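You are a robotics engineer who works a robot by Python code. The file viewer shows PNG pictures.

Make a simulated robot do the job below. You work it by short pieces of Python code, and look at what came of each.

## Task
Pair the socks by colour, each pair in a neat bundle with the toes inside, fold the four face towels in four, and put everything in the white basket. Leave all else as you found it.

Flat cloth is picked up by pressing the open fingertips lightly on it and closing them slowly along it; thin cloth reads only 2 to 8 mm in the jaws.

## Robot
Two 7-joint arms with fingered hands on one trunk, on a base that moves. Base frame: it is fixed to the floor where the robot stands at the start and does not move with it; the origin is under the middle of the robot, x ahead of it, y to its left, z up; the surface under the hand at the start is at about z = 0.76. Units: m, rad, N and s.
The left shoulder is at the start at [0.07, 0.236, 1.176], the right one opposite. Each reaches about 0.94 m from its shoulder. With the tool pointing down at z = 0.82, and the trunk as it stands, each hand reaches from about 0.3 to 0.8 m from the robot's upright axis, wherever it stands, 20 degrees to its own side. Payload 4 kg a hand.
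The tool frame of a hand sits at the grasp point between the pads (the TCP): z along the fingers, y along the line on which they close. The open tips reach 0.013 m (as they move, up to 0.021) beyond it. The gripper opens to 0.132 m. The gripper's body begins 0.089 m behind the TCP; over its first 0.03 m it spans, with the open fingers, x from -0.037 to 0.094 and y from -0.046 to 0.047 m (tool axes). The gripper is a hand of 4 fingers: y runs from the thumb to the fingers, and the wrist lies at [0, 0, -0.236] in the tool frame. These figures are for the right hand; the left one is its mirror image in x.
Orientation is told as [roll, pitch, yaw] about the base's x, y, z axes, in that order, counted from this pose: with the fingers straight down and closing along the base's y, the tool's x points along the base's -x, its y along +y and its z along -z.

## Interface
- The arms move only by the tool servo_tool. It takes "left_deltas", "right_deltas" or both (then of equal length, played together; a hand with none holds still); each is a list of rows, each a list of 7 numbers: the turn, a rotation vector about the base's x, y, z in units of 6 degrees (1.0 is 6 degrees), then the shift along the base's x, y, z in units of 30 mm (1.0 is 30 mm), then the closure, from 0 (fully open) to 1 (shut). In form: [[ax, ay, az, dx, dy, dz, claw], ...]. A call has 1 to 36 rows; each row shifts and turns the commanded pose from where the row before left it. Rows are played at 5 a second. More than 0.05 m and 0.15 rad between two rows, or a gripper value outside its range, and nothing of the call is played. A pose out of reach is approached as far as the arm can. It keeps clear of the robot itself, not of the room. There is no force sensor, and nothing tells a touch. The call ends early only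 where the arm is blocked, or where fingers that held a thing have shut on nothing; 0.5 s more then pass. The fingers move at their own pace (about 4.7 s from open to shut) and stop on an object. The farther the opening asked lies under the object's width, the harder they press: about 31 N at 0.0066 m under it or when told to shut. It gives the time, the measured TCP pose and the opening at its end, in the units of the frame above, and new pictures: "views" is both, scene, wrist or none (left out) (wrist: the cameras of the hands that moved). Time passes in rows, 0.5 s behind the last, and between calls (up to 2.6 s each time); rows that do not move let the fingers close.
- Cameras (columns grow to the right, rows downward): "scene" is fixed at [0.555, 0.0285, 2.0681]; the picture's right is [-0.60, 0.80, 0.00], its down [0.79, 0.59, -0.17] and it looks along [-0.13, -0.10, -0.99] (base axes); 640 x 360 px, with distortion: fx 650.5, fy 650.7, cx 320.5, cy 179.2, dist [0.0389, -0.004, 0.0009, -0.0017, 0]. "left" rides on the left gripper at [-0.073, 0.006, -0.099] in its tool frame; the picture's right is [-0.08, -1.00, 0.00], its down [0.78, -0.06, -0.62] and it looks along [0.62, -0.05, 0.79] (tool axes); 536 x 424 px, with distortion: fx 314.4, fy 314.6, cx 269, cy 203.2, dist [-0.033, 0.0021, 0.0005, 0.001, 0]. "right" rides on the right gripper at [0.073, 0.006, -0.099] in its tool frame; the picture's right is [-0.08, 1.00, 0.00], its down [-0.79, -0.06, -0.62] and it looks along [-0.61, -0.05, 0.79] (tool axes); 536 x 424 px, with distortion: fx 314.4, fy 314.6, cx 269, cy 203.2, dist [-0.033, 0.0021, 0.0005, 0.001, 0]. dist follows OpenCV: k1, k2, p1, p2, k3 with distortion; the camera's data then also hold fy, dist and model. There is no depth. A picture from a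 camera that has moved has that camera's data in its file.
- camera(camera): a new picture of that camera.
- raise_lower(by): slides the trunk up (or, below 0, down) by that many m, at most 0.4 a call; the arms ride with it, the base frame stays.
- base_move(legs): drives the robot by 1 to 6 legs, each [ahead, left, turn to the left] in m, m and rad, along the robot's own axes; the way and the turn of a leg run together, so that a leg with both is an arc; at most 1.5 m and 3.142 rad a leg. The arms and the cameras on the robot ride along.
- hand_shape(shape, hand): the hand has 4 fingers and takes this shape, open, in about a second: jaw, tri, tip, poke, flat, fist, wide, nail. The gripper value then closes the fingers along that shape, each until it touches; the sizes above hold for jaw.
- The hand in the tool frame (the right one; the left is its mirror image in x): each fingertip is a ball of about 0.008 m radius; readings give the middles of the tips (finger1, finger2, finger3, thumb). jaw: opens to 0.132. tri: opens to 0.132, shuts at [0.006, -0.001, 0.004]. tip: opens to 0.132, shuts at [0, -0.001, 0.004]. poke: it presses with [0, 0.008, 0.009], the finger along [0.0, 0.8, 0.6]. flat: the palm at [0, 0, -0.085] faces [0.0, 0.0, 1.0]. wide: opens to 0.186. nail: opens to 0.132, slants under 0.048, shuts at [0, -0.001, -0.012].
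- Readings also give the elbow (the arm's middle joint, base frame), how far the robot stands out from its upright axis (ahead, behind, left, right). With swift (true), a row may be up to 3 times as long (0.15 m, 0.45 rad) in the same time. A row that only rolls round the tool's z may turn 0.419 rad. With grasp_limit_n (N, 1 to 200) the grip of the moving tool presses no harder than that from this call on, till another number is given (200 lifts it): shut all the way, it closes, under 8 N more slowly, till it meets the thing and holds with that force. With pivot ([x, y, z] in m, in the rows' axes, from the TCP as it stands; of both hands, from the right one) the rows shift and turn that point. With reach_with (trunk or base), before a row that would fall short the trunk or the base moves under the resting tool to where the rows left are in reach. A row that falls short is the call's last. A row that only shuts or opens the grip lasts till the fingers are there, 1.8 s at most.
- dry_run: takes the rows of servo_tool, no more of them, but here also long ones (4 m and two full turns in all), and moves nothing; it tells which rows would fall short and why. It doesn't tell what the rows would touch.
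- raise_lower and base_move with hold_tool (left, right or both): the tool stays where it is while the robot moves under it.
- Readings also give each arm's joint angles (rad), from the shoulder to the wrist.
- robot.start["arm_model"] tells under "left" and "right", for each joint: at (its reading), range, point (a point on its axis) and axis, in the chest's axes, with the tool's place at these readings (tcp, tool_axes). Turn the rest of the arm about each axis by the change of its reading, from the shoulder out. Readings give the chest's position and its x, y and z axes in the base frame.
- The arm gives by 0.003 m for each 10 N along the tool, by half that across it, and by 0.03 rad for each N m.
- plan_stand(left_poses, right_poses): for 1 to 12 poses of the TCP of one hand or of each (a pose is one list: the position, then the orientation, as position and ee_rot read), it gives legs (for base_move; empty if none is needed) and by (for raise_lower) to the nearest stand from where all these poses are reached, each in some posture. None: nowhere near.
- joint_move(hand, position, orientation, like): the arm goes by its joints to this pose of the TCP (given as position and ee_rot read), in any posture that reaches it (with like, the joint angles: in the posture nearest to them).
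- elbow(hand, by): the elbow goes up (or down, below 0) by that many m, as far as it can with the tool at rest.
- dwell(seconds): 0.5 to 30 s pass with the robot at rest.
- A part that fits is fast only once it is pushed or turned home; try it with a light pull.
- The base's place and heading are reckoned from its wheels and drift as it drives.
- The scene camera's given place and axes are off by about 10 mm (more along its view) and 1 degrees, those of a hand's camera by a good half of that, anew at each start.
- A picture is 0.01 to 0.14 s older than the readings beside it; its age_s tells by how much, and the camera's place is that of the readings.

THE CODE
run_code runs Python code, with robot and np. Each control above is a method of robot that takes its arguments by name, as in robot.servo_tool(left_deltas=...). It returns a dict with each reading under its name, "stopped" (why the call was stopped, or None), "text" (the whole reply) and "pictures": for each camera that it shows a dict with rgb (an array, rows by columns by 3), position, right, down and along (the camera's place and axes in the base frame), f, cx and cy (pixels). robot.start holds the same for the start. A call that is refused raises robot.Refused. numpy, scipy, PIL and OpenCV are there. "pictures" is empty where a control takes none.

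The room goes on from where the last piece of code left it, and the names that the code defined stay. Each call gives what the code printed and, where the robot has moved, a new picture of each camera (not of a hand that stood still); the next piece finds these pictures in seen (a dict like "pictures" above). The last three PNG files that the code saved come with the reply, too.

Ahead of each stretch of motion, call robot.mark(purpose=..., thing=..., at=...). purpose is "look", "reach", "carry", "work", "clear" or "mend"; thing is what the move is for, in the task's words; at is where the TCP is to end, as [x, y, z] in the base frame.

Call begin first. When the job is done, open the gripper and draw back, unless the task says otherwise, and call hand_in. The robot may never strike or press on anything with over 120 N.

Request:
begin()

```text
The code runs in /workdir/runs/start0.
t: 0.0
left_position: [0.4778, 0.0787, 0.9902]
left_ee_rot: [-0.005, 0.005, 0.005]
left_gripper_width: 0.1319
left_shape: jaw
left_fingertips: [[-0.023, 0.0745, 0.0056], [0.0007, 0.0738, 0.005], [0.0224, 0.0743, 0.0054], [0.0003, -0.0757, 0.0046]]
left_joint angles: [2.231, 0.37, -2.007, 1.916, -1.189, 0.518, -1.625]
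left_elbow: [0.342, 0.335, 1.37]
right_position: [0.5059, -0.3352, 0.8975]
right_ee_rot: [-0.002, 0.003, -0.004]
right_gripper_width: 0.1319
right_shape: jaw
right_fingertips: [[0.0228, 0.0737, 0.0052], [0.0003, 0.0728, 0.0045], [-0.0228, 0.0744, 0.0057], [-0.0006, -0.075, 0.0041]]
right_joint angles: [2.136, 0.909, -2.246, 1.866, -1.274, 0.258, 0.883]
right_elbow: [0.2771, -0.494, 1.2841]
trunk travel left (down, up): [-0.655, 0.285]
robot x, y, heading: [0.0011, 0.0014, 0.001]
stands out: [0.58, 0.29, 0.41, 0.58]
chest position: [0.0042, -0.0011, 1.1755]
chest axes: [[1.0, 0.0, -0.0035], [0.0, 1.0, 0.0009], [0.0035, -0.0009, 1.0]]
at 0 s; pictures: scene, right, left
```

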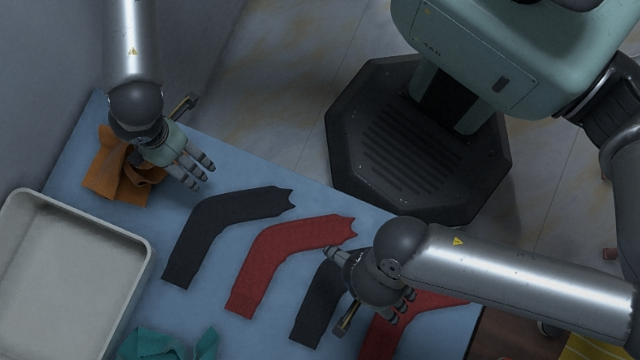

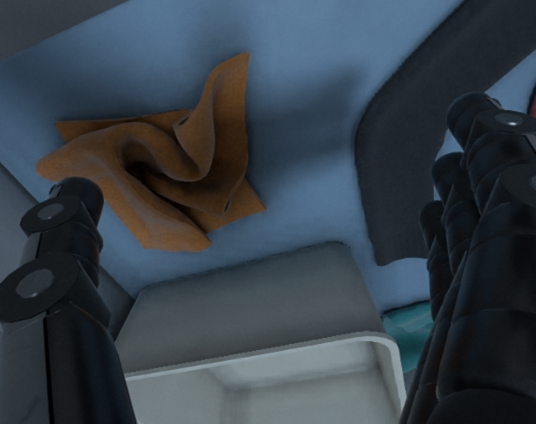

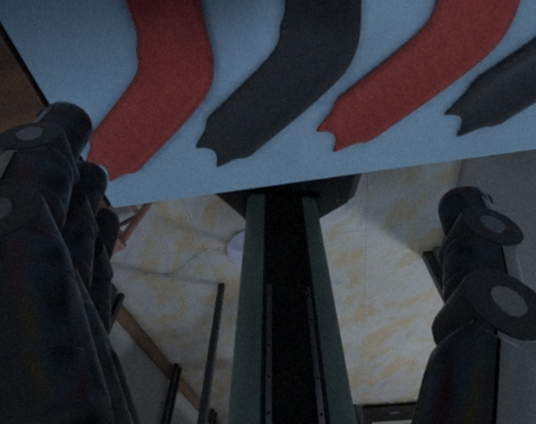

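```python
import json, cv2
from PIL import Image
s=robot.start
print(s.keys())
for k,v in s.items():
    if k not in ('pictures','text'): print(k, v)
for k,v in s['pictures'].items():
    print(k,{a:b for a,b in v.items() if a!='rgb'})
def save(rgb,name,sc=2,gain=1.6):
    im=np.clip(rgb.astype(float)*gain,0,255).astype(np.uint8)
    im=cv2.resize(im,None,fx=sc,fy=sc,interpolation=cv2.INTER_CUBIC)
    Image.fromarray(im).save(name)
save(s['pictures']['scene']['rgb'],'scene.png',2.5)
```

```text
dict_keys(['stopped', 'text', 't', 'left_position', 'left_ee_rot', 'left_gripper_width', 'left_shape', 'left_fingertips', 'left_joint angles', 'left_elbow', 'right_position', 'right_ee_rot', 'right_gripper_width', 'right_shape', 'right_fingertips', 'right_joint angles', 'right_elbow', 'trunk travel left (down, up)', 'robot x, y, heading', 'stands out', 'chest position', 'chest axes', 'pictures', 'arm_model'])
stopped None
t 0.0
left_position [0.4778, 0.0787, 0.9902]
left_ee_rot [-0.005, 0.005, 0.005]
left_gripper_width 0.1319
left_shape jaw
left_fingertips [[-0.023, 0.0745, 0.0056], [0.0007, 0.0738, 0.005], [0.0224, 0.0743, 0.0054], [0.0003, -0.0757, 0.0046]]
left_joint angles [2.231, 0.37, -2.007, 1.916, -1.189, 0.518, -1.625]
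left_elbow [0.342, 0.335, 1.37]
right_position [0.5059, -0.3352, 0.8975]
right_ee_rot [-0.002, 0.003, -0.004]
right_gripper_width 0.1319
right_shape jaw
right_fingertips [[0.0228, 0.0737, 0.0052], [0.0003, 0.0728, 0.0045], [-0.0228, 0.0744, 0.0057], [-0.0006, -0.075, 0.0041]]
right_joint angles [2.136, 0.909, -2.246, 1.866, -1.274, 0.258, 0.883]
right_elbow [0.2771, -0.494, 1.2841]
trunk travel left (down, up) [-0.655, 0.285]
robot x, y, heading [0.0011, 0.0014, 0.001]
stands out [0.58, 0.29, 0.41, 0.58]
chest position [0.0042, -0.0011, 1.1755]
chest axes [[1.0, 0.0, -0.0035], [0.0, 1.0, 0.0009], [0.0035, -0.0009, 1.0]]
arm_model {'left': {'at': [2.23123, 0.36984, -2.00678, 1.91585, -1.18909, 0.51836, -1.62438], 'range': [[-1.15192, 2.96706], [-0.40143, 2.56563], [-2.56563, 2.56563], [0.03491, 2.51327], [-1.46608, 1.46608], [-2.00713, 2.00713], [-3.00197, 3.00197]], 'point': [[0.0658, 0.1633, 0.0004], [0.0658, 0.2366, 0.0003], [0.1424, 0.2743, 0.0601], [0.3372, 0.3358, 0.1957], [0.4314, 0.0803, 0.1226], [0.4703, 0.0821, 0.0545], [0.4704, 0.0817, -0.0005]], 'axis': [[0.0, -1.0, 0.0009], [-0.6162, 0.0007, 0.7876], [-0.7343, -0.362, -0.5742], [0.4384, 0.393, -0.8083], [-0.8664, -0.0547, -0.4964], [-0.0588, 0.9982, -0.0075], [-0.0015, 0.0074, 1.0]], 'slides': [False, False, False, False, False, False, False], 'tcp': [0.4707, 0.0804, -0.1819], 'tool_axes': [[-1.0, -0.0052, -0.0015], [-0.0052, 1.0, -0.0074], [0.0015, -0.0074, -1.0]]}, 'right': {'at': [2.13628, 0.90897, -2.24606, 1.86558, -1.27374, 0.25901, 0.88349], 'range': [[-1.15192, 2.96706], [-0.40143, 2.56563], [-2.56563, 2.56563], [0.03491, 2.51327], [-1.46608, 1.46608], [-2.00713, 2.00713], [-3.00197, 3.00197]], 'point': [[0.0658, -0.1612, 0.0007], [0.0658, -0.2344, 0.0007], [0.1198, -0.3166, 0.0353], [0.2725, -0.4933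, 0.1099], [0.4831, -0.3198, 0.0387], [0.4988, -0.3329, -0.0371], [0.499, -0.3331, -0.0921]], 'axis': [[0.0, -1.0, 0.0009], [0.5387, -0.0008, -0.8425], [0.5178, -0.7886, 0.3318], [-0.0051, 0.385, 0.9229], [0.744, -0.6152, 0.2607], [0.6374, 0.7706, -0.0008], [0.0031, -0.0037, -1.0]], 'slides': [False, False, False, False, False, False, False], 'tcp': [0.4995, -0.3338, -0.2734], 'tool_axes': [[-1.0, 0.0038, -0.0031], [0.0038, 1.0, -0.0036], [0.0031, -0.0037, -1.0]]}}
scene {'position': array([0.555 , 0.0285, 2.0681]), 'right': array([-0.6017,  0.7987,  0.    ]), 'down': array([ 0.7874,  0.5932, -0.1675]), 'along': array([-0.1337, -0.1008, -0.9859]), 'f': 650.5, 'cx': 320.5, 'cy': 179.2, 'fy': 650.7, 'dist': array([ 0.0389, -0.004 ,  0.0009, -0.0017,  0.    ]), 'model': 'radial', 'age_s': 0.053}
right {'position': array([ 0.4336, -0.3289,  0.9965]), 'right': array([ 0.0812,  0.9967, -0.0029]), 'down': array([ 0.788 , -0.0624,  0.6126]), 'along': array([ 0.6104, -0.052 , -0.7904]), 'f': 314.4, 'cx': 269.0, 'cy': 203.2, 'fy': 314.6, 'dist': array([-0.033 ,  0.0021,  0.0005,  0.001 ,  0.    ]), 'model': 'radial', 'age_s': 0.044}
left {'position': array([0.551 , 0.0846, 1.0884]), 'right': array([ 0.0825, -0.9966,  0.0057]), 'down': array([-0.7802, -0.0611,  0.6225]), 'along': array([-0.62  , -0.0558, -0.7826]), 'f': 314.4, 'cx': 269.0, 'cy': 203.2, 'fy': 314.6, 'dist': array([-0.033 ,  0.0021,  0.0005,  0.001 ,  0.    ]), 'model': 'radial', 'age_s': 0.055}
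at 0 s; pictures: scene.png
```

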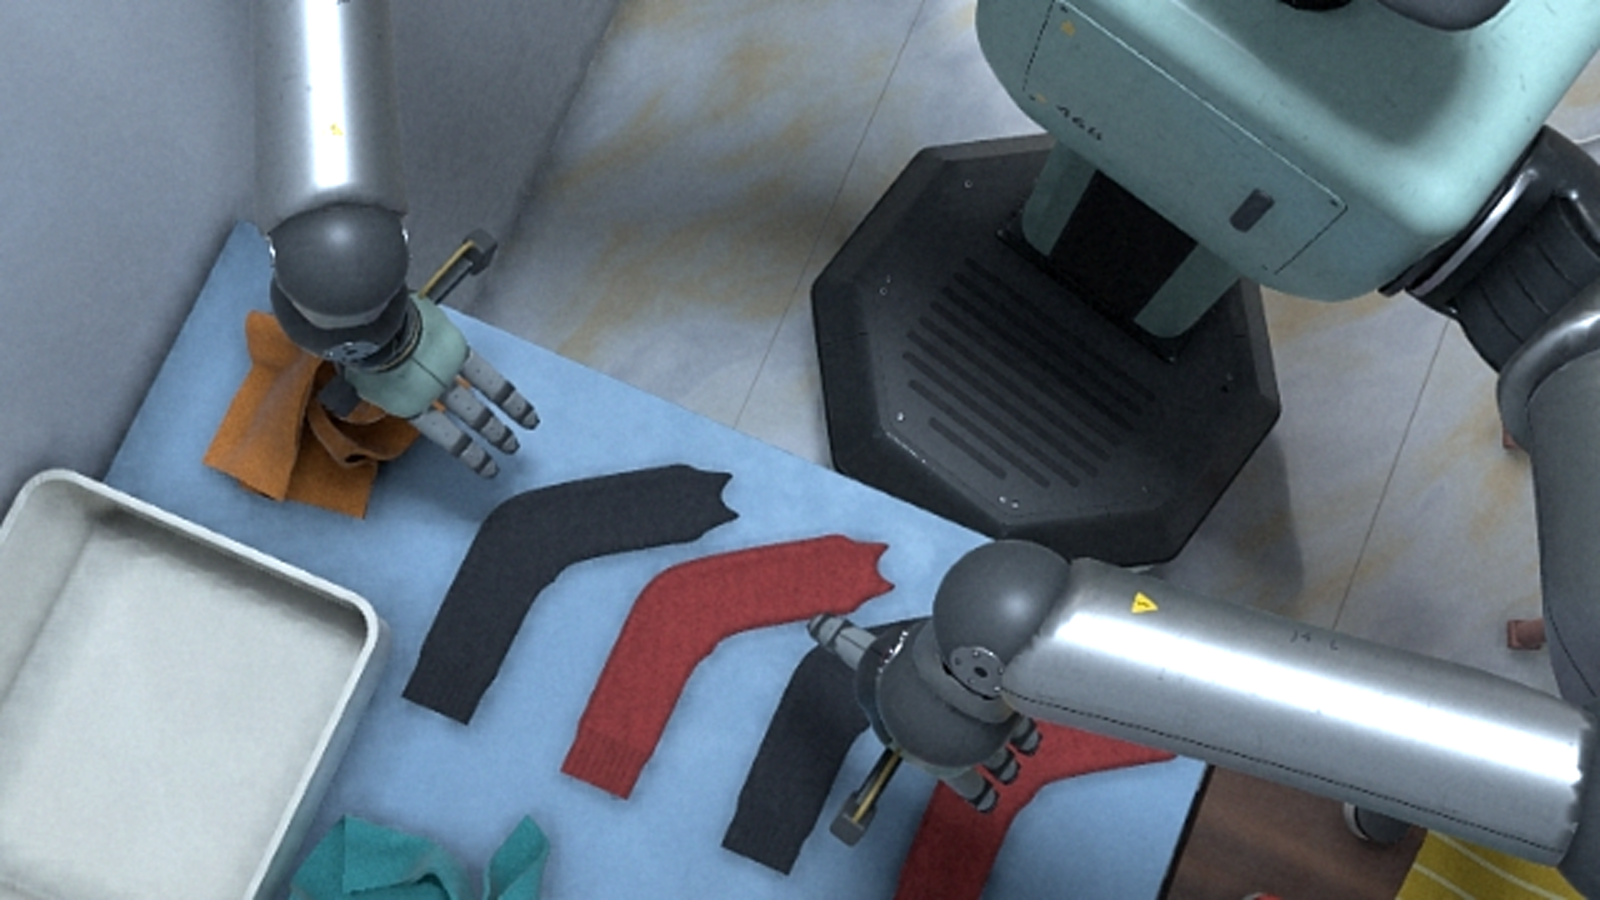

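```python
ZT=0.76
def proj(cam,P):
    P=np.asarray(P,float)
    d=P-np.asarray(cam['position'])
    x=d@np.asarray(cam['right']);y=d@np.asarray(cam['down']);z=d@np.asarray(cam['along'])
    zz=np.where(z>1e-3,z,np.nan)
    x=x/zz;y=y/zz
    k1,k2,p1,p2,k3=cam['dist']
    r2=x*x+y*y
    r2c=np.where(r2<2.5,r2,np.nan)
    f=1+k1*r2c+k2*r2c**2+k3*r2c**3
    xd=x*f+2*p1*x*y+p2*(r2+2*x*x); yd=y*f+p1*(r2+2*y*y)+2*p2*x*y
    return np.stack([cam['f']*xd+cam['cx'],cam['fy']*yd+cam['cy']],-1)
def ray(cam,uv):
    K=np.array([[cam['f'],0,cam['cx']],[0,cam['fy'],cam['cy']],[0,0,1]])
    p=cv2.undistortPoints(np.array(uv,float).reshape(-1,1,2),K,np.array(cam['dist'],float)).reshape(-1,2)
    d=p[:,:1]*cam['right']+p[:,1:]*cam['down']+cam['along']
    return d/np.linalg.norm(d,axis=1,keepdims=True)
def bp(cam,uv,z=None):
    if z is None: z=ZT
    d=ray(cam,uv); o=np.asarray(cam['position'])
    t=(z-o[2])/d[:,2]
    return o+d*t[:,None]
def top(cam,name=None,xr=(0.2,1.1),yr=(-0.7,0.7),z=None,res=0.001,gain=1.6,grid=0.1,marks=None):
    if z is None: z=ZT
    xs=np.arange(xr[1],xr[0],-res); ys=np.arange(yr[1],yr[0],-res)
    X,Y=np.meshgrid(xs,ys,indexing='ij')
    uv=proj(cam,np.stack([X,Y,np.full_like(X,z)],-1))
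    uv=np.nan_to_num(uv,nan=-100).astype(np.float32)
    im=cv2.remap(np.ascontiguousarray(cam['rgb']),uv[...,0],uv[...,1],cv2.INTER_CUBIC)
    im=np.clip(im.astype(float)*gain,0,255).astype(np.uint8)
    raw=im.copy()
    if grid:
        ov=im.copy()
        for x in np.arange(np.ceil(xr[0]/grid)*grid,xr[1]+1e-9,grid):
            r=int(round((xr[1]-x)/res)); cv2.line(ov,(0,r),(im.shape[1],r),(255,255,0),1)
        for y in np.arange(np.ceil(yr[0]/grid)*grid,yr[1]+1e-9,grid):
            c=int(round((yr[1]-y)/res)); cv2.line(ov,(c,0),(c,im.shape[0]),(255,255,0),1)
        im=cv2.addWeighted(ov,0.3,im,0.7,0)
        for x in np.arange(np.ceil(xr[0]/grid)*grid,xr[1]+1e-9,grid):
            r=int(round((xr[1]-x)/res)); cv2.putText(im,'%.2f'%x,(2,r-2),0,0.4,(255,255,0),1)
        for y in np.arange(np.ceil(yr[0]/grid)*grid,yr[1]+1e-9,grid):
            c=int(round((yr[1]-y)/res)); cv2.putText(im,'%.2f'%y,(c+2,12),0,0.4,(255,255,0),1)
    if marks is not None:
        for m in marks:
            cv2.circle(im,(int(round((yr[1]-m[1])/res)),int(round((xr[1]-m[0])/res))),4,(255,0,255),1)
    if name: Image.fromarray(im).save(name)
    return raw
P0=s['pictures']
top(P0['scene'],'t1.png',xr=(0.1,1.1))
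top(P0['right'],'t2.png',xr=(0.1,1.1))
top(P0['left'],'t3.png',xr=(0.1,1.1));
```

```text
at 0 s; pictures: t1.png, t2.png, t3.png
```

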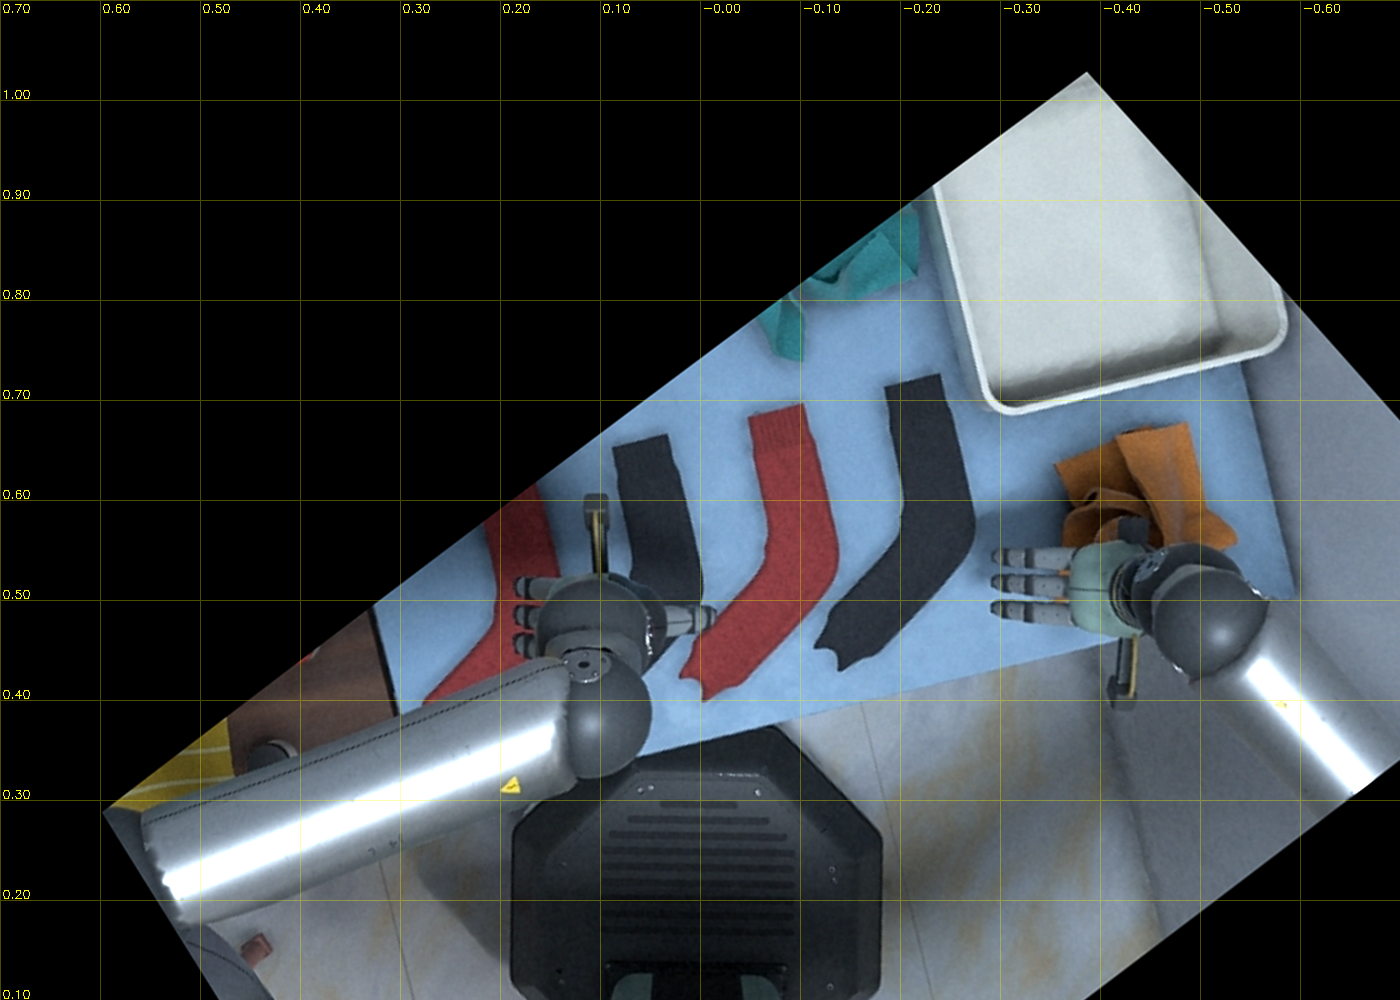

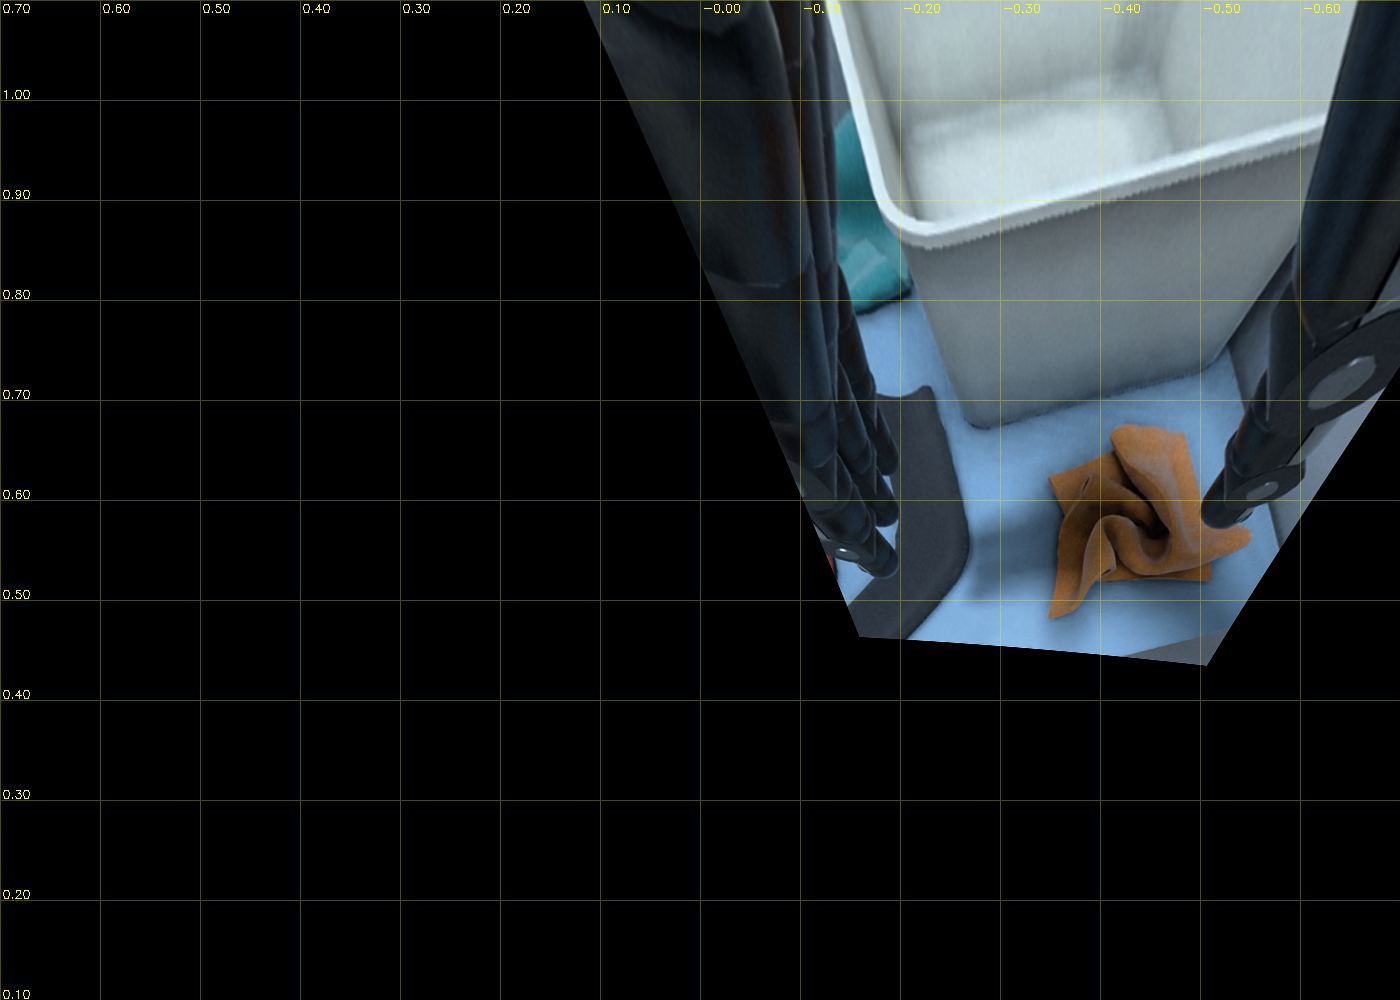

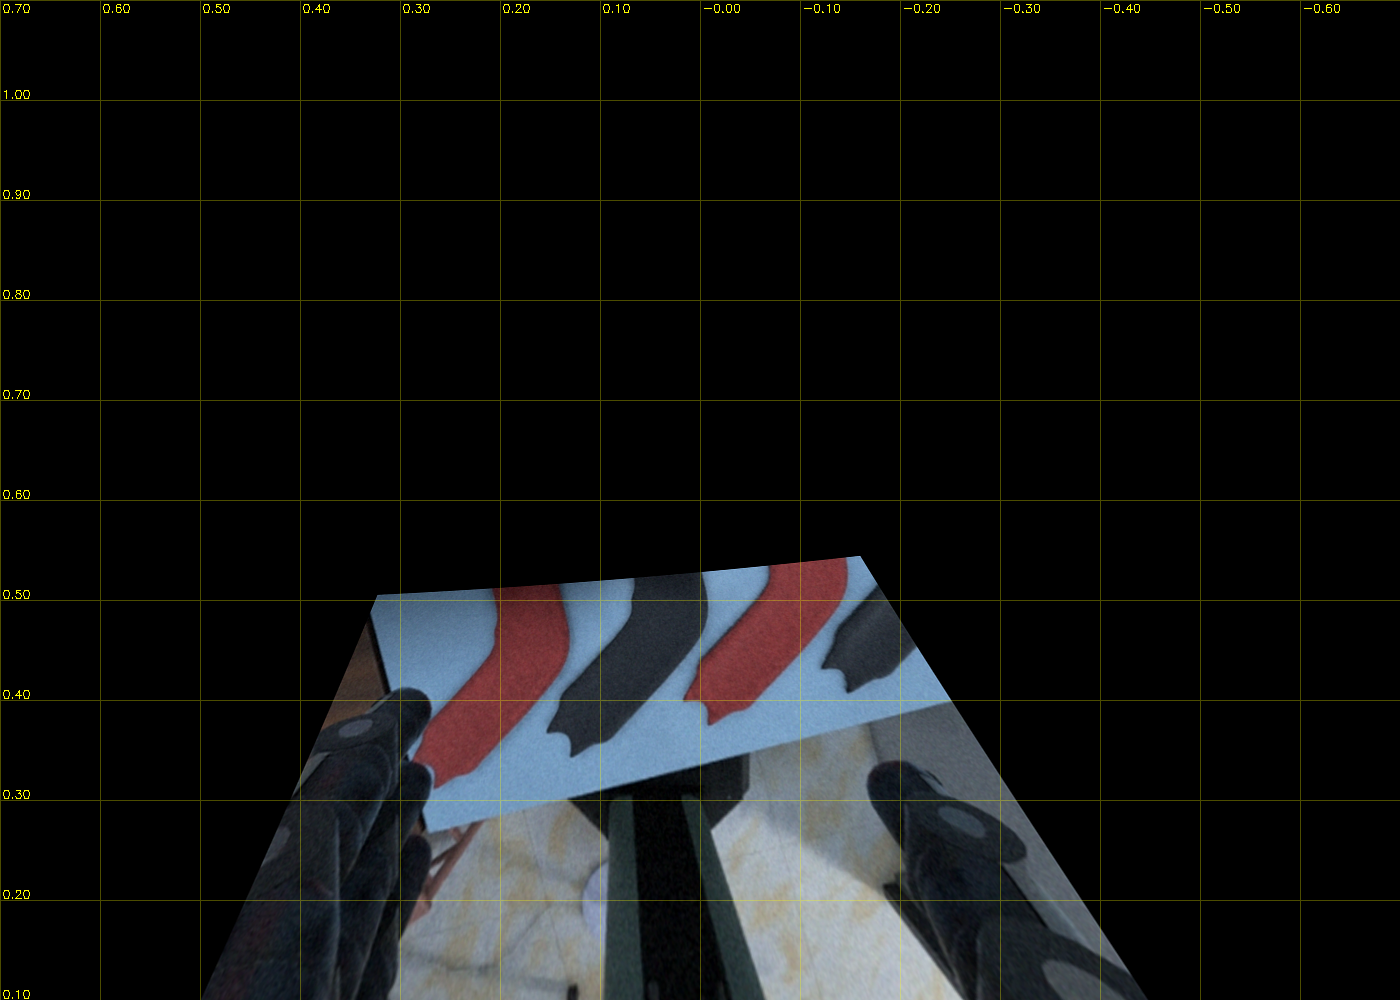

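```python
from scipy.spatial.transform import Rotation as Ro, Slerp
R0=np.diag([-1.,1,-1])
def Rm(rpy): return Ro.from_euler('xyz',rpy).as_matrix()@R0
def rpy_of(R): return Ro.from_matrix(R@R0.T).as_euler('xyz')
D=np.deg2rad
def Ryaw(yaw,tilt=0,head=0):
    # yaw deg; fingers tilted by tilt deg toward heading head
    ax=np.array([np.sin(D(head)),-np.cos(D(head)),0])
    return Ro.from_rotvec(ax*D(tilt)).as_matrix()@Rm([0,0,D(yaw)])
ST={'last':s}
CMD={h:dict(p=np.array(s[h+'_position']),R=Rm(s[h+'_ee_rot']),c=0.0) for h in('left','right')}
LOG=[]
def rows_from(h,traj,start=None):
    c=start or CMD[h]; p,R=c['p'].copy(),c['R'].copy(); out=[]
    for (p2,R2,cl) in traj:
        rv=Ro.from_matrix(R2@R.T).as_rotvec()
        out.append([*(rv/D(6)),*((p2-p)/0.03),float(np.clip(cl,0,1))])
        p,R=p2,R2
    return [[float(x) for x in r] for r in out]
def seg(a,b,n,ease=True):
    sl=Slerp([0,1],Ro.from_matrix([a[1],b[1]])); out=[]
    for i in range(1,n+1):
        t=i/n
        if ease: t=0.5*t+0.5*(0.5-0.5*np.cos(np.pi*t))
        t=min(t,1)
        out.append((a[0]+(b[0]-a[0])*t, sl(t).as_matrix(), a[2]+(b[2]-a[2])*i/n))
    return out
def cur(h): return (CMD[h]['p'].copy(),CMD[h]['R'].copy(),CMD[h]['c'])
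def nrows(a,b,v=0.035,w=0.11):
    return max(1,int(np.ceil(max(np.linalg.norm(b[0]-a[0])/v, Ro.from_matrix(b[1]@a[1].T).magnitude()/w))))
def W(h,p=None,R=None,c=None,prev=None):
    q=prev or cur(h)
    return (np.array(p,float) if p is not None else q[0], R if R is not None else q[1], c if c is not None else q[2])
def show(r,hs=('left','right')):
    for h in hs:
        print(h,'pos',r[h+'_position'],'err',np.round(np.array(r[h+'_position'])-CMD[h]['p'],4),'rot',np.round(np.rad2deg(r[h+'_ee_rot']),1),'w',r[h+'_gripper_width'],'elb',r[h+'_elbow'])
    print('t',r['t'],'stopped',r['stopped'],'chest',r['chest position'])
def play(L=None,Rr=None,views=None,quiet=False,**kw):
    n=max(len(L or []),len(Rr or []))
    T={}
    if L: T['left']=list(L)+[L[-1]]*(n-len(L))
    if Rr: T['right']=list(Rr)+[Rr[-1]]*(n-len(Rr))
    r=None
    for i in range(0,n,36):
        a={h+'_deltas':rows_from(h,t[i:i+36]) for h,t in T.items()}
        if views and i+36>=n: a['views']=views
        r=robot.servo_tool(**a,**kw)
        for h,t in T.items():
            e=t[i:i+36][-1]; CMD[h]=dict(p=e[0].copy(),R=e[1].copy(),c=e[2])
        ST['last']=r; LOG.append(r)
        if r['stopped']:
            print('STOPPED',r['stopped']); print(r['text']); sync(r,T.keys()); break
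    if not quiet: show(r,T.keys())
    return r
def sync(r,hs=('left','right')):
    for h in hs:
        CMD[h]['p']=np.array(r[h+'_position']); CMD[h]['R']=Rm(r[h+'_ee_rot'])
def dry(L=None,Rr=None):
    n=max(len(L or []),len(Rr or [])); a={}
    if L: a['left_deltas']=rows_from('left',list(L)+[L[-1]]*(n-len(L)))
    if Rr: a['right_deltas']=rows_from('right',list(Rr)+[Rr[-1]]*(n-len(Rr)))
    r=robot.dry_run(**a); return r
a=cur('right'); b=W('right',[0.56,-0.17,1.08],Ryaw(28))
r=dry(Rr=seg(a,b,nrows(a,b))); print(r)
print(robot.plan_stand(right_poses=[[0.92,-0.33,0.80,0,0,0.2]]))
```

```text
{'stopped': None, 'text': 'every row is in reach\nright fingertips at the last pose, as now bent (base frame): [[0.504, -0.115, 1.076], [0.524, -0.104, 1.076], [0.545, -0.093, 1.076], [0.594, -0.236, 1.077]]', 'every row is in reach': '', 'right fingertips at the last pose, as now bent (base frame)': [[0.504, -0.115, 1.076], [0.524, -0.104, 1.076], [0.545, -0.093, 1.076], [0.594, -0.236, 1.077]], 'pictures': {}}
{'stopped': None, 'text': 'legs: [[0.3, -0.075, 0.0]]\nby: 0.0', 'legs': [[0.3, -0.075, 0.0]], 'by': 0.0, 'pictures': {}}
at 0 s; pictures: scene
```

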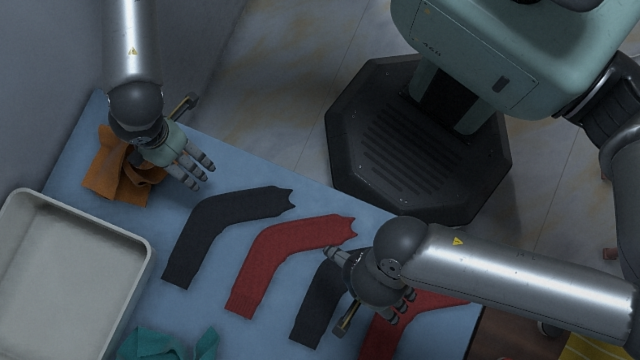

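```python
robot.mark(purpose='look',thing='face towels and white basket',at=[0.56,-0.17,1.08])
r=play(Rr=seg(a,b,nrows(a,b)),views='both')
P1=r['pictures']; r1=r
save(P1['right']['rgb'],'a.png',2)
top(P1['right'],'t2.png',xr=(0.3,1.3));
```

```text
right pos [0.5595, -0.1698, 1.0813] err [-0.0005  0.0002  0.0013] rot [-0.1  0.2 27.8] w 0.1319 elb [0.307, -0.3362, 1.4119]
t 2.8 stopped None chest [0.0044, -0.0, 1.1761]
at 3 s; pictures: scene, right, a.png, t2.png
```

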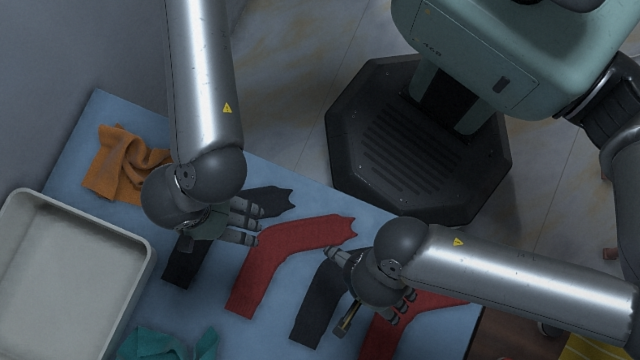

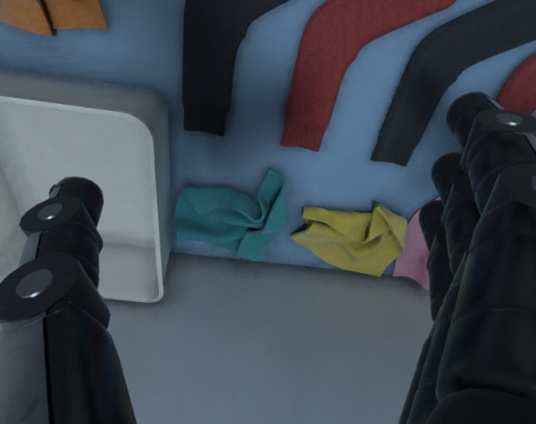

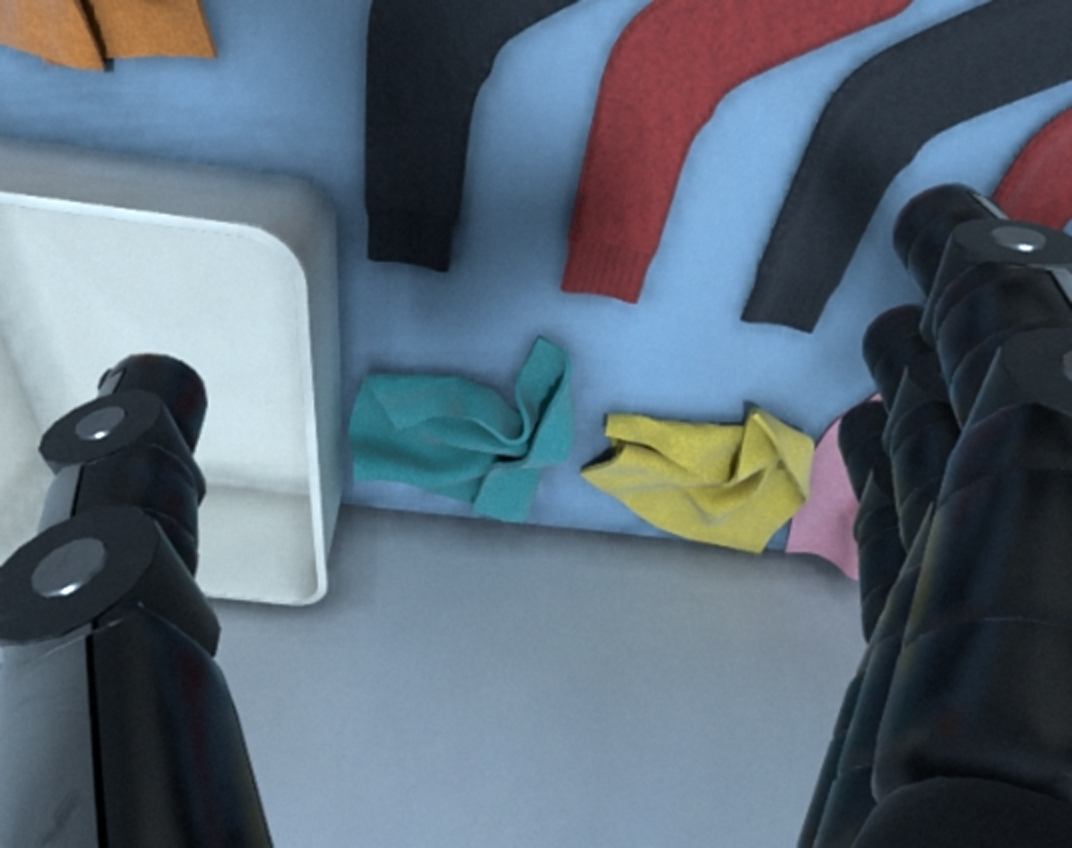

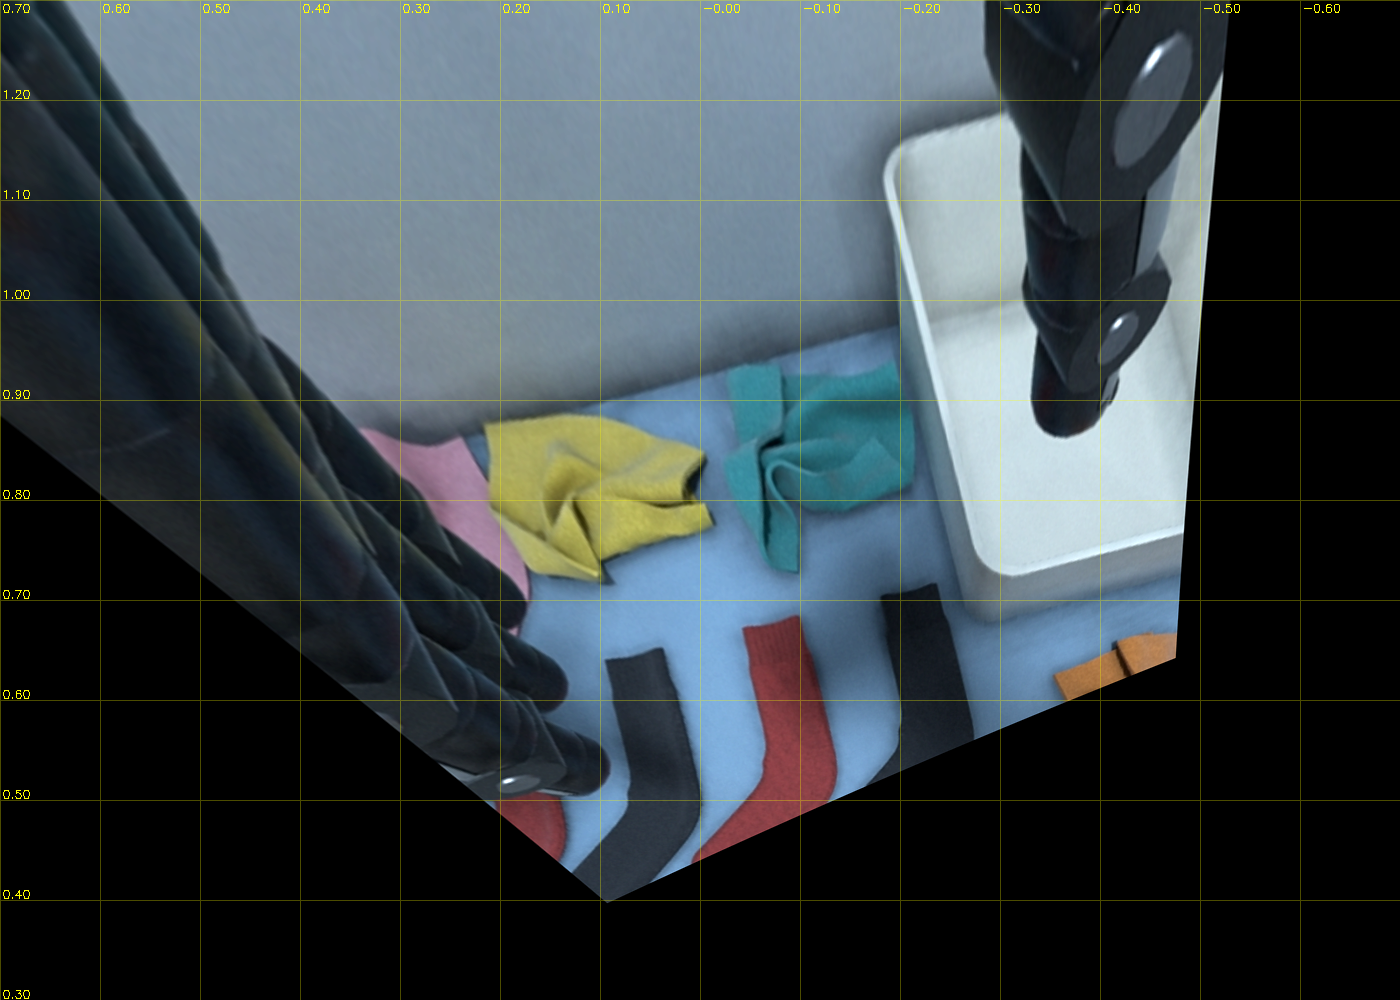

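```python
from scipy.optimize import least_squares
def U(p,sc): return ((p[0]+0.5)/sc-0.5,(p[1]+0.5)/sc-0.5)
OBS=[]  # (camname, cam, ptname, uv, sigma)
def addobs(cn,cam,d,sc=1,sig=0.8):
    for k,p in d.items(): OBS.append((cn,cam,k,U(p,sc),sig))
addobs('scene',P0['scene'],dict(A=(403,694),B=(467,724),C=(562,770),D=(628,798),E=(723,845),F=(790,874),G=(731,474),H=(739,516),I=(889,545),J=(893,588),K=(362,518)),2.5,0.6)
addobs('right',P1['right'],dict(A=(369,259),B=(447,270),C=(562,291),D=(637,302),E=(742,320),F=(811,332),K=(216,57)),2)
addobs('right',P0['right'],dict(A=(376,265),K=(266,210)),1,1.2)
addobs('left',P0['left'],dict(G=(458,136),H=(445,113),I=(334,151),J=(317,129)),1,1.2)
CAL={k:np.zeros(6) for k in('scene','left','right')}
def corr(cam,x):
    M=np.stack([cam['right'],cam['down'],cam['along']],1).astype(float)
    u,_,vt=np.linalg.svd(M); M=u@vt
    M2=M@Ro.from_rotvec(x[3:]).as_matrix()
    c=dict(cam); c['position']=np.asarray(cam['position'])+M@x[:3]
    c['right'],c['down'],c['along']=M2.T
    return c
def C(cn,pics): return corr(pics[cn],CAL[cn])
KNOWN=[] # (camname, cam, P, uv, sigma)
def BA(zprior=(0.76,0.01),verbose=True):
    names=sorted({o[2] for o in OBS})
    init={}
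    for o in OBS: init[o[2]]=bp(corr(o[1],CAL[o[0]]),[o[3]])[0,:2]
    x0=np.concatenate([CAL['scene'],CAL['left'],CAL['right'],[zprior[0]]]+[init[n] for n in names])
    def f(x,det=False):
        cal=dict(scene=x[:6],left=x[6:12],right=x[12:18]); z=x[18]; res=[]
        for cn,cam,k,uv,sg in OBS:
            i=names.index(k); P=[x[19+2*i],x[20+2*i],z+0.003]
            e=(proj(corr(cam,cal[cn]),P)-uv); res+=list(e/sg)
            if det: print(cn,k,np.round(e,1),end='; ')
        for cn,cam,P,uv,sg in KNOWN:
            e=(proj(corr(cam,cal[cn]),P)-uv); res+=list(e/sg)
            if det: print(cn,'known',np.round(e,1),end='; ')
        res+=list(x[:3]/np.array([.008,.008,.015]))+list(x[3:6]/D(0.8))
        for o in(6,12): res+=list(x[o:o+3]/.004)+list(x[o+3:o+6]/D(0.5))
        res.append((z-zprior[0])/zprior[1])
        return np.array(res)
    sol=least_squares(f,x0,x_scale=0.01,loss='soft_l1',f_scale=2); x=sol.x
    CAL['scene'],CAL['left'],CAL['right']=x[:6],x[6:12],x[12:18]
    if verbose:
        f(x,True); print()
        for k in CAL: print(k,np.round(CAL[k][:3],4),np.round(np.rad2deg(CAL[k][3:]),2))
        cov=np.linalg.inv(sol.jac.T@sol.jac); print('z',x[18],'+-',np.sqrt(cov[18,18]))
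    return x[18],{n:x[19+2*i:21+2*i] for i,n in enumerate(names)}
z,PT=BA(); print({k:np.round(v,3) for k,v in PT.items()})
def drawtips(cn,pics,r,name,sc=3,hs=('left','right'),crop=None):
    cam=C(cn,pics); im=np.clip(cam['rgb']*2.0,0,255).astype(np.uint8); im=cv2.resize(im,None,fx=sc,fy=sc,interpolation=cv2.INTER_CUBIC)
    for h in hs:
        R=Rm(r[h+'_ee_rot']); p=np.array(r[h+'_position'])
        for t in r[h+'_fingertips']:
            P=p+R@t; uv=proj(cam,P)
            if np.all(np.isfinite(uv)):
                rad=0.008*cam['f']/((P-cam['position'])@cam['along'])*sc
                cv2.circle(im,tuple(int(round(v)) for v in (uv+0.5)*sc-0.5),int(round(rad)),(0,255,0),1)
    if crop: im=im[crop[1]*sc:crop[3]*sc,crop[0]*sc:crop[2]*sc]
    Image.fromarray(im).save(name)
drawtips('scene',P0,s,'a.png',4,crop=(120,120,440,350))
drawtips('right',P0,s,'b.png',2,hs=('right',))
drawtips('left',P0,s,'c.png',2,hs=('left',))
```

```text
scene A [-0.1  0.2]; scene B [-0.2 -0.1]; scene C [-0.  0.]; scene D [-0.   0.2]; scene E [ 0.2 -0.2]; scene F [-0.   0.2]; scene G [ 0.1 -0. ]; scene H [-0.1  0.2]; scene I [-0.2 -0.2]; scene J [ 0.  -0.2]; scene K [ 0.3 -0.2]; right A [-0.  -0.7]; right B [0.3 0. ]; right C [ 0.  -0.1]; right D [-0.  -0.3]; right E [-0.2  0.3]; right F [-0.  -0.3]; right K [0.2 0.2]; right A [0.3 0.8]; right K [-0.8  0.6]; left G [ 0.2 -0.2]; left H [-0.   0.4]; left I [-0.6 -0.2]; left J [-0.1 -0.4]; 
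scene [ 0.0016 -0.002  -0.0018] [ 0.29  0.53 -0.07]
left [-0.006  -0.003  -0.0003] [ 0.31 -0.5  -0.04]
right [-0.0002  0.0012 -0.0002] [0.22 0.39 0.55]
z 0.7630466047831035 +- 0.004010774433935822
{'A': array([ 0.71 , -0.232]), 'B': array([ 0.697, -0.177]), 'C': array([ 0.68 , -0.095]), 'D': array([ 0.667, -0.041]), 'E': array([0.65, 0.04]), 'F': array([0.636, 0.095]), 'G': array([ 0.414, -0.132]), 'H': array([ 0.438, -0.106]), 'I': array([0.384, 0.004]), 'J': array([0.409, 0.028]), 'K': array([ 0.62 , -0.347])}
at 3 s; pictures: a.png, b.png, c.png
```

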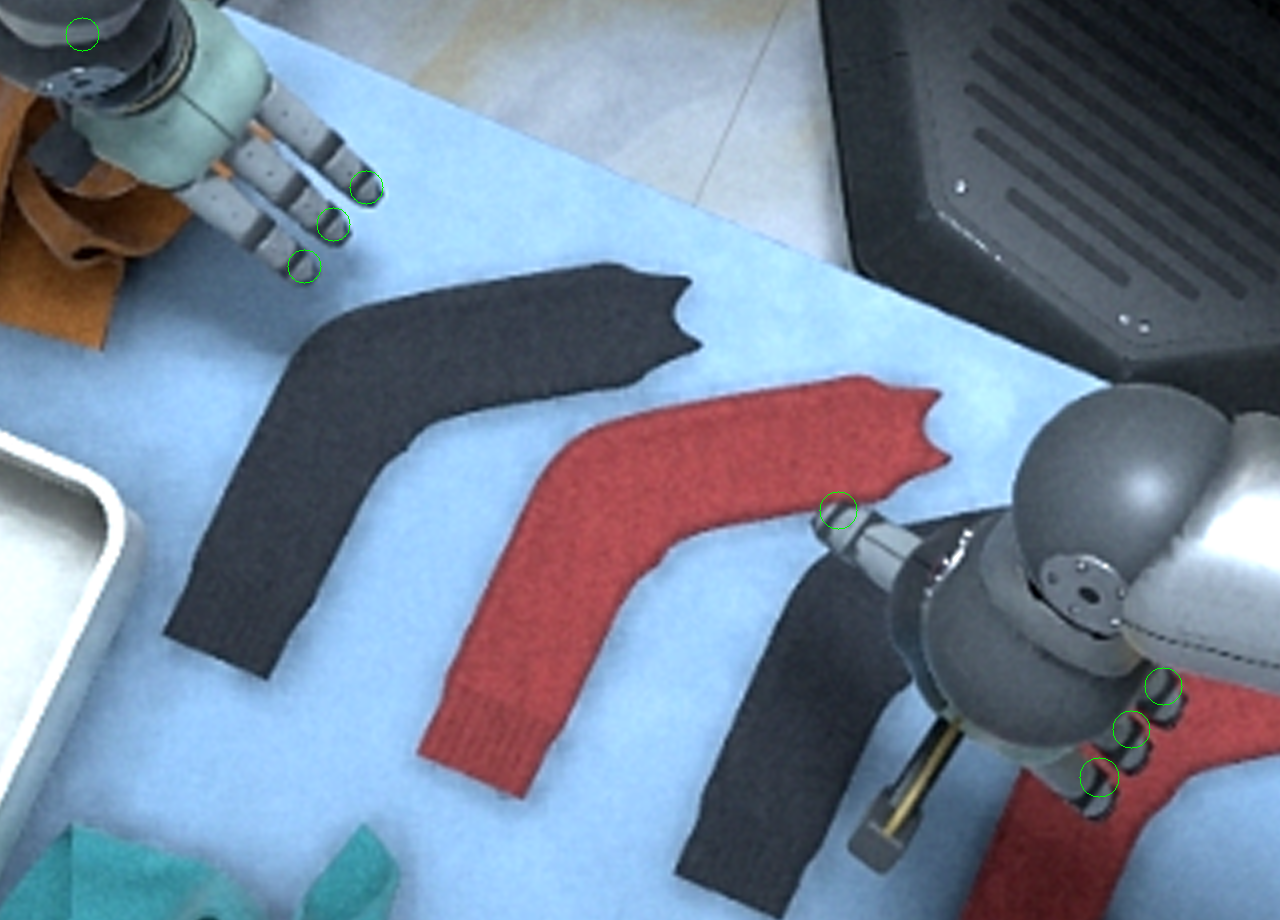

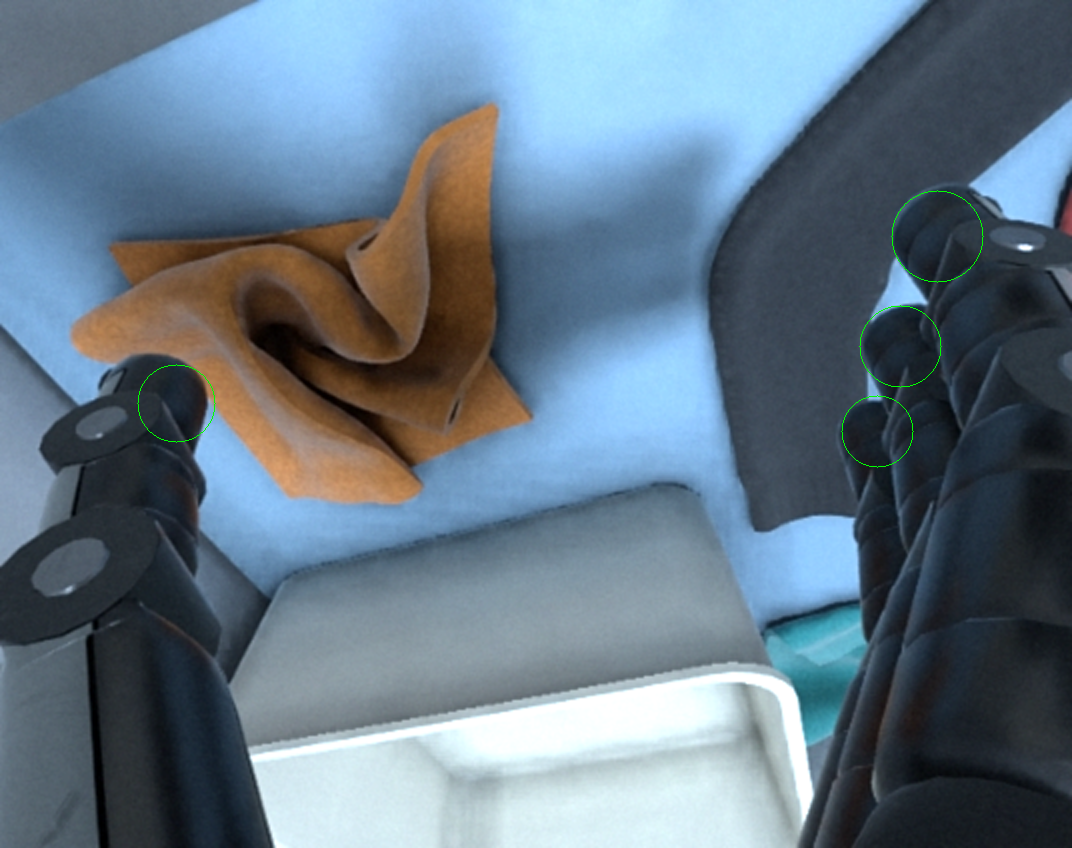

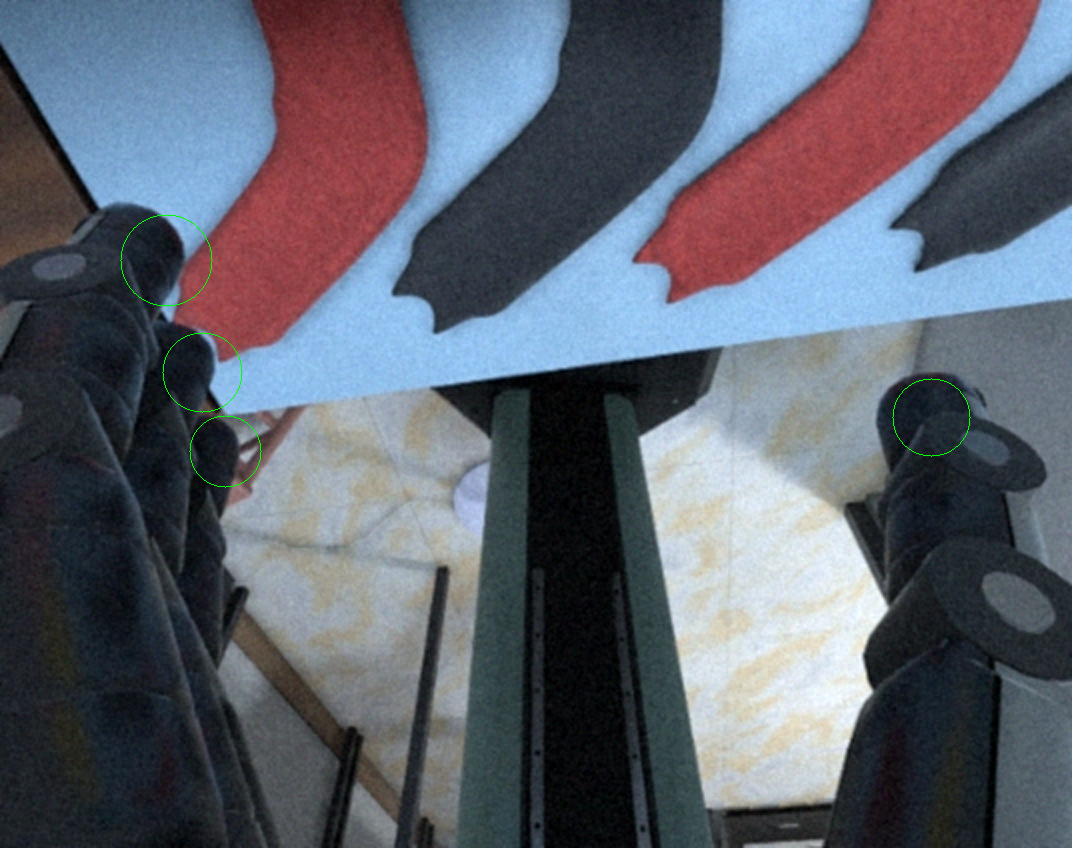

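```python
ZT=0.763
def tri(pairs):
    A=np.zeros((3,3));b=np.zeros(3)
    for cam,uv in pairs:
        d=ray(cam,[uv])[0]; M=np.eye(3)-np.outer(d,d); A+=M; b+=M@cam['position']
    return np.linalg.solve(A,b)
top(C('scene',P1),'a.png',xr=(0.25,1.05),yr=(-0.65,0.35))
for z in (0.86,):
    top(C('scene',P0),'b.png',xr=(0.55,1.05),yr=(-0.65,-0.1),z=z)
    A_=top(C('right',P0),None,xr=(0.55,1.05),yr=(-0.65,-0.1),z=z)
    B_=top(C('right',P1),None,xr=(0.55,1.05),yr=(-0.65,-0.1),z=z)
    S_=top(C('scene',P0),None,xr=(0.55,1.05),yr=(-0.65,-0.1),z=z)
    Image.fromarray(np.stack([A_[...,1],B_[...,1],S_[...,1]],-1)).resize((1100,1000)).save('c.png')
aL=cur('left');aR=cur('right')
bL=W('left',[0.458,-0.147,0.83],Ryaw(48.7),0.65); bR=W('right',[0.665,-0.210,0.83],Ryaw(-81),0.65)
n=max(nrows(aL,bL),nrows(aR,bR)); print(n)
print(dry(seg(aL,bL,n),seg(aR,bR,n))['text'])
```

```text
18
every row is in reach
left fingertips at the last pose, as now bent (base frame): [[0.416, -0.08, 0.825], [0.401, -0.097, 0.825], [0.386, -0.115, 0.825], [0.514, -0.196, 0.826]]
right fingertips at the last pose, as now bent (base frame): [[0.734, -0.175, 0.826], [0.737, -0.198, 0.826], [0.741, -0.22, 0.826], [0.59, -0.221, 0.827]]
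at 3 s; pictures: scene, a.png, b.png, c.png
```

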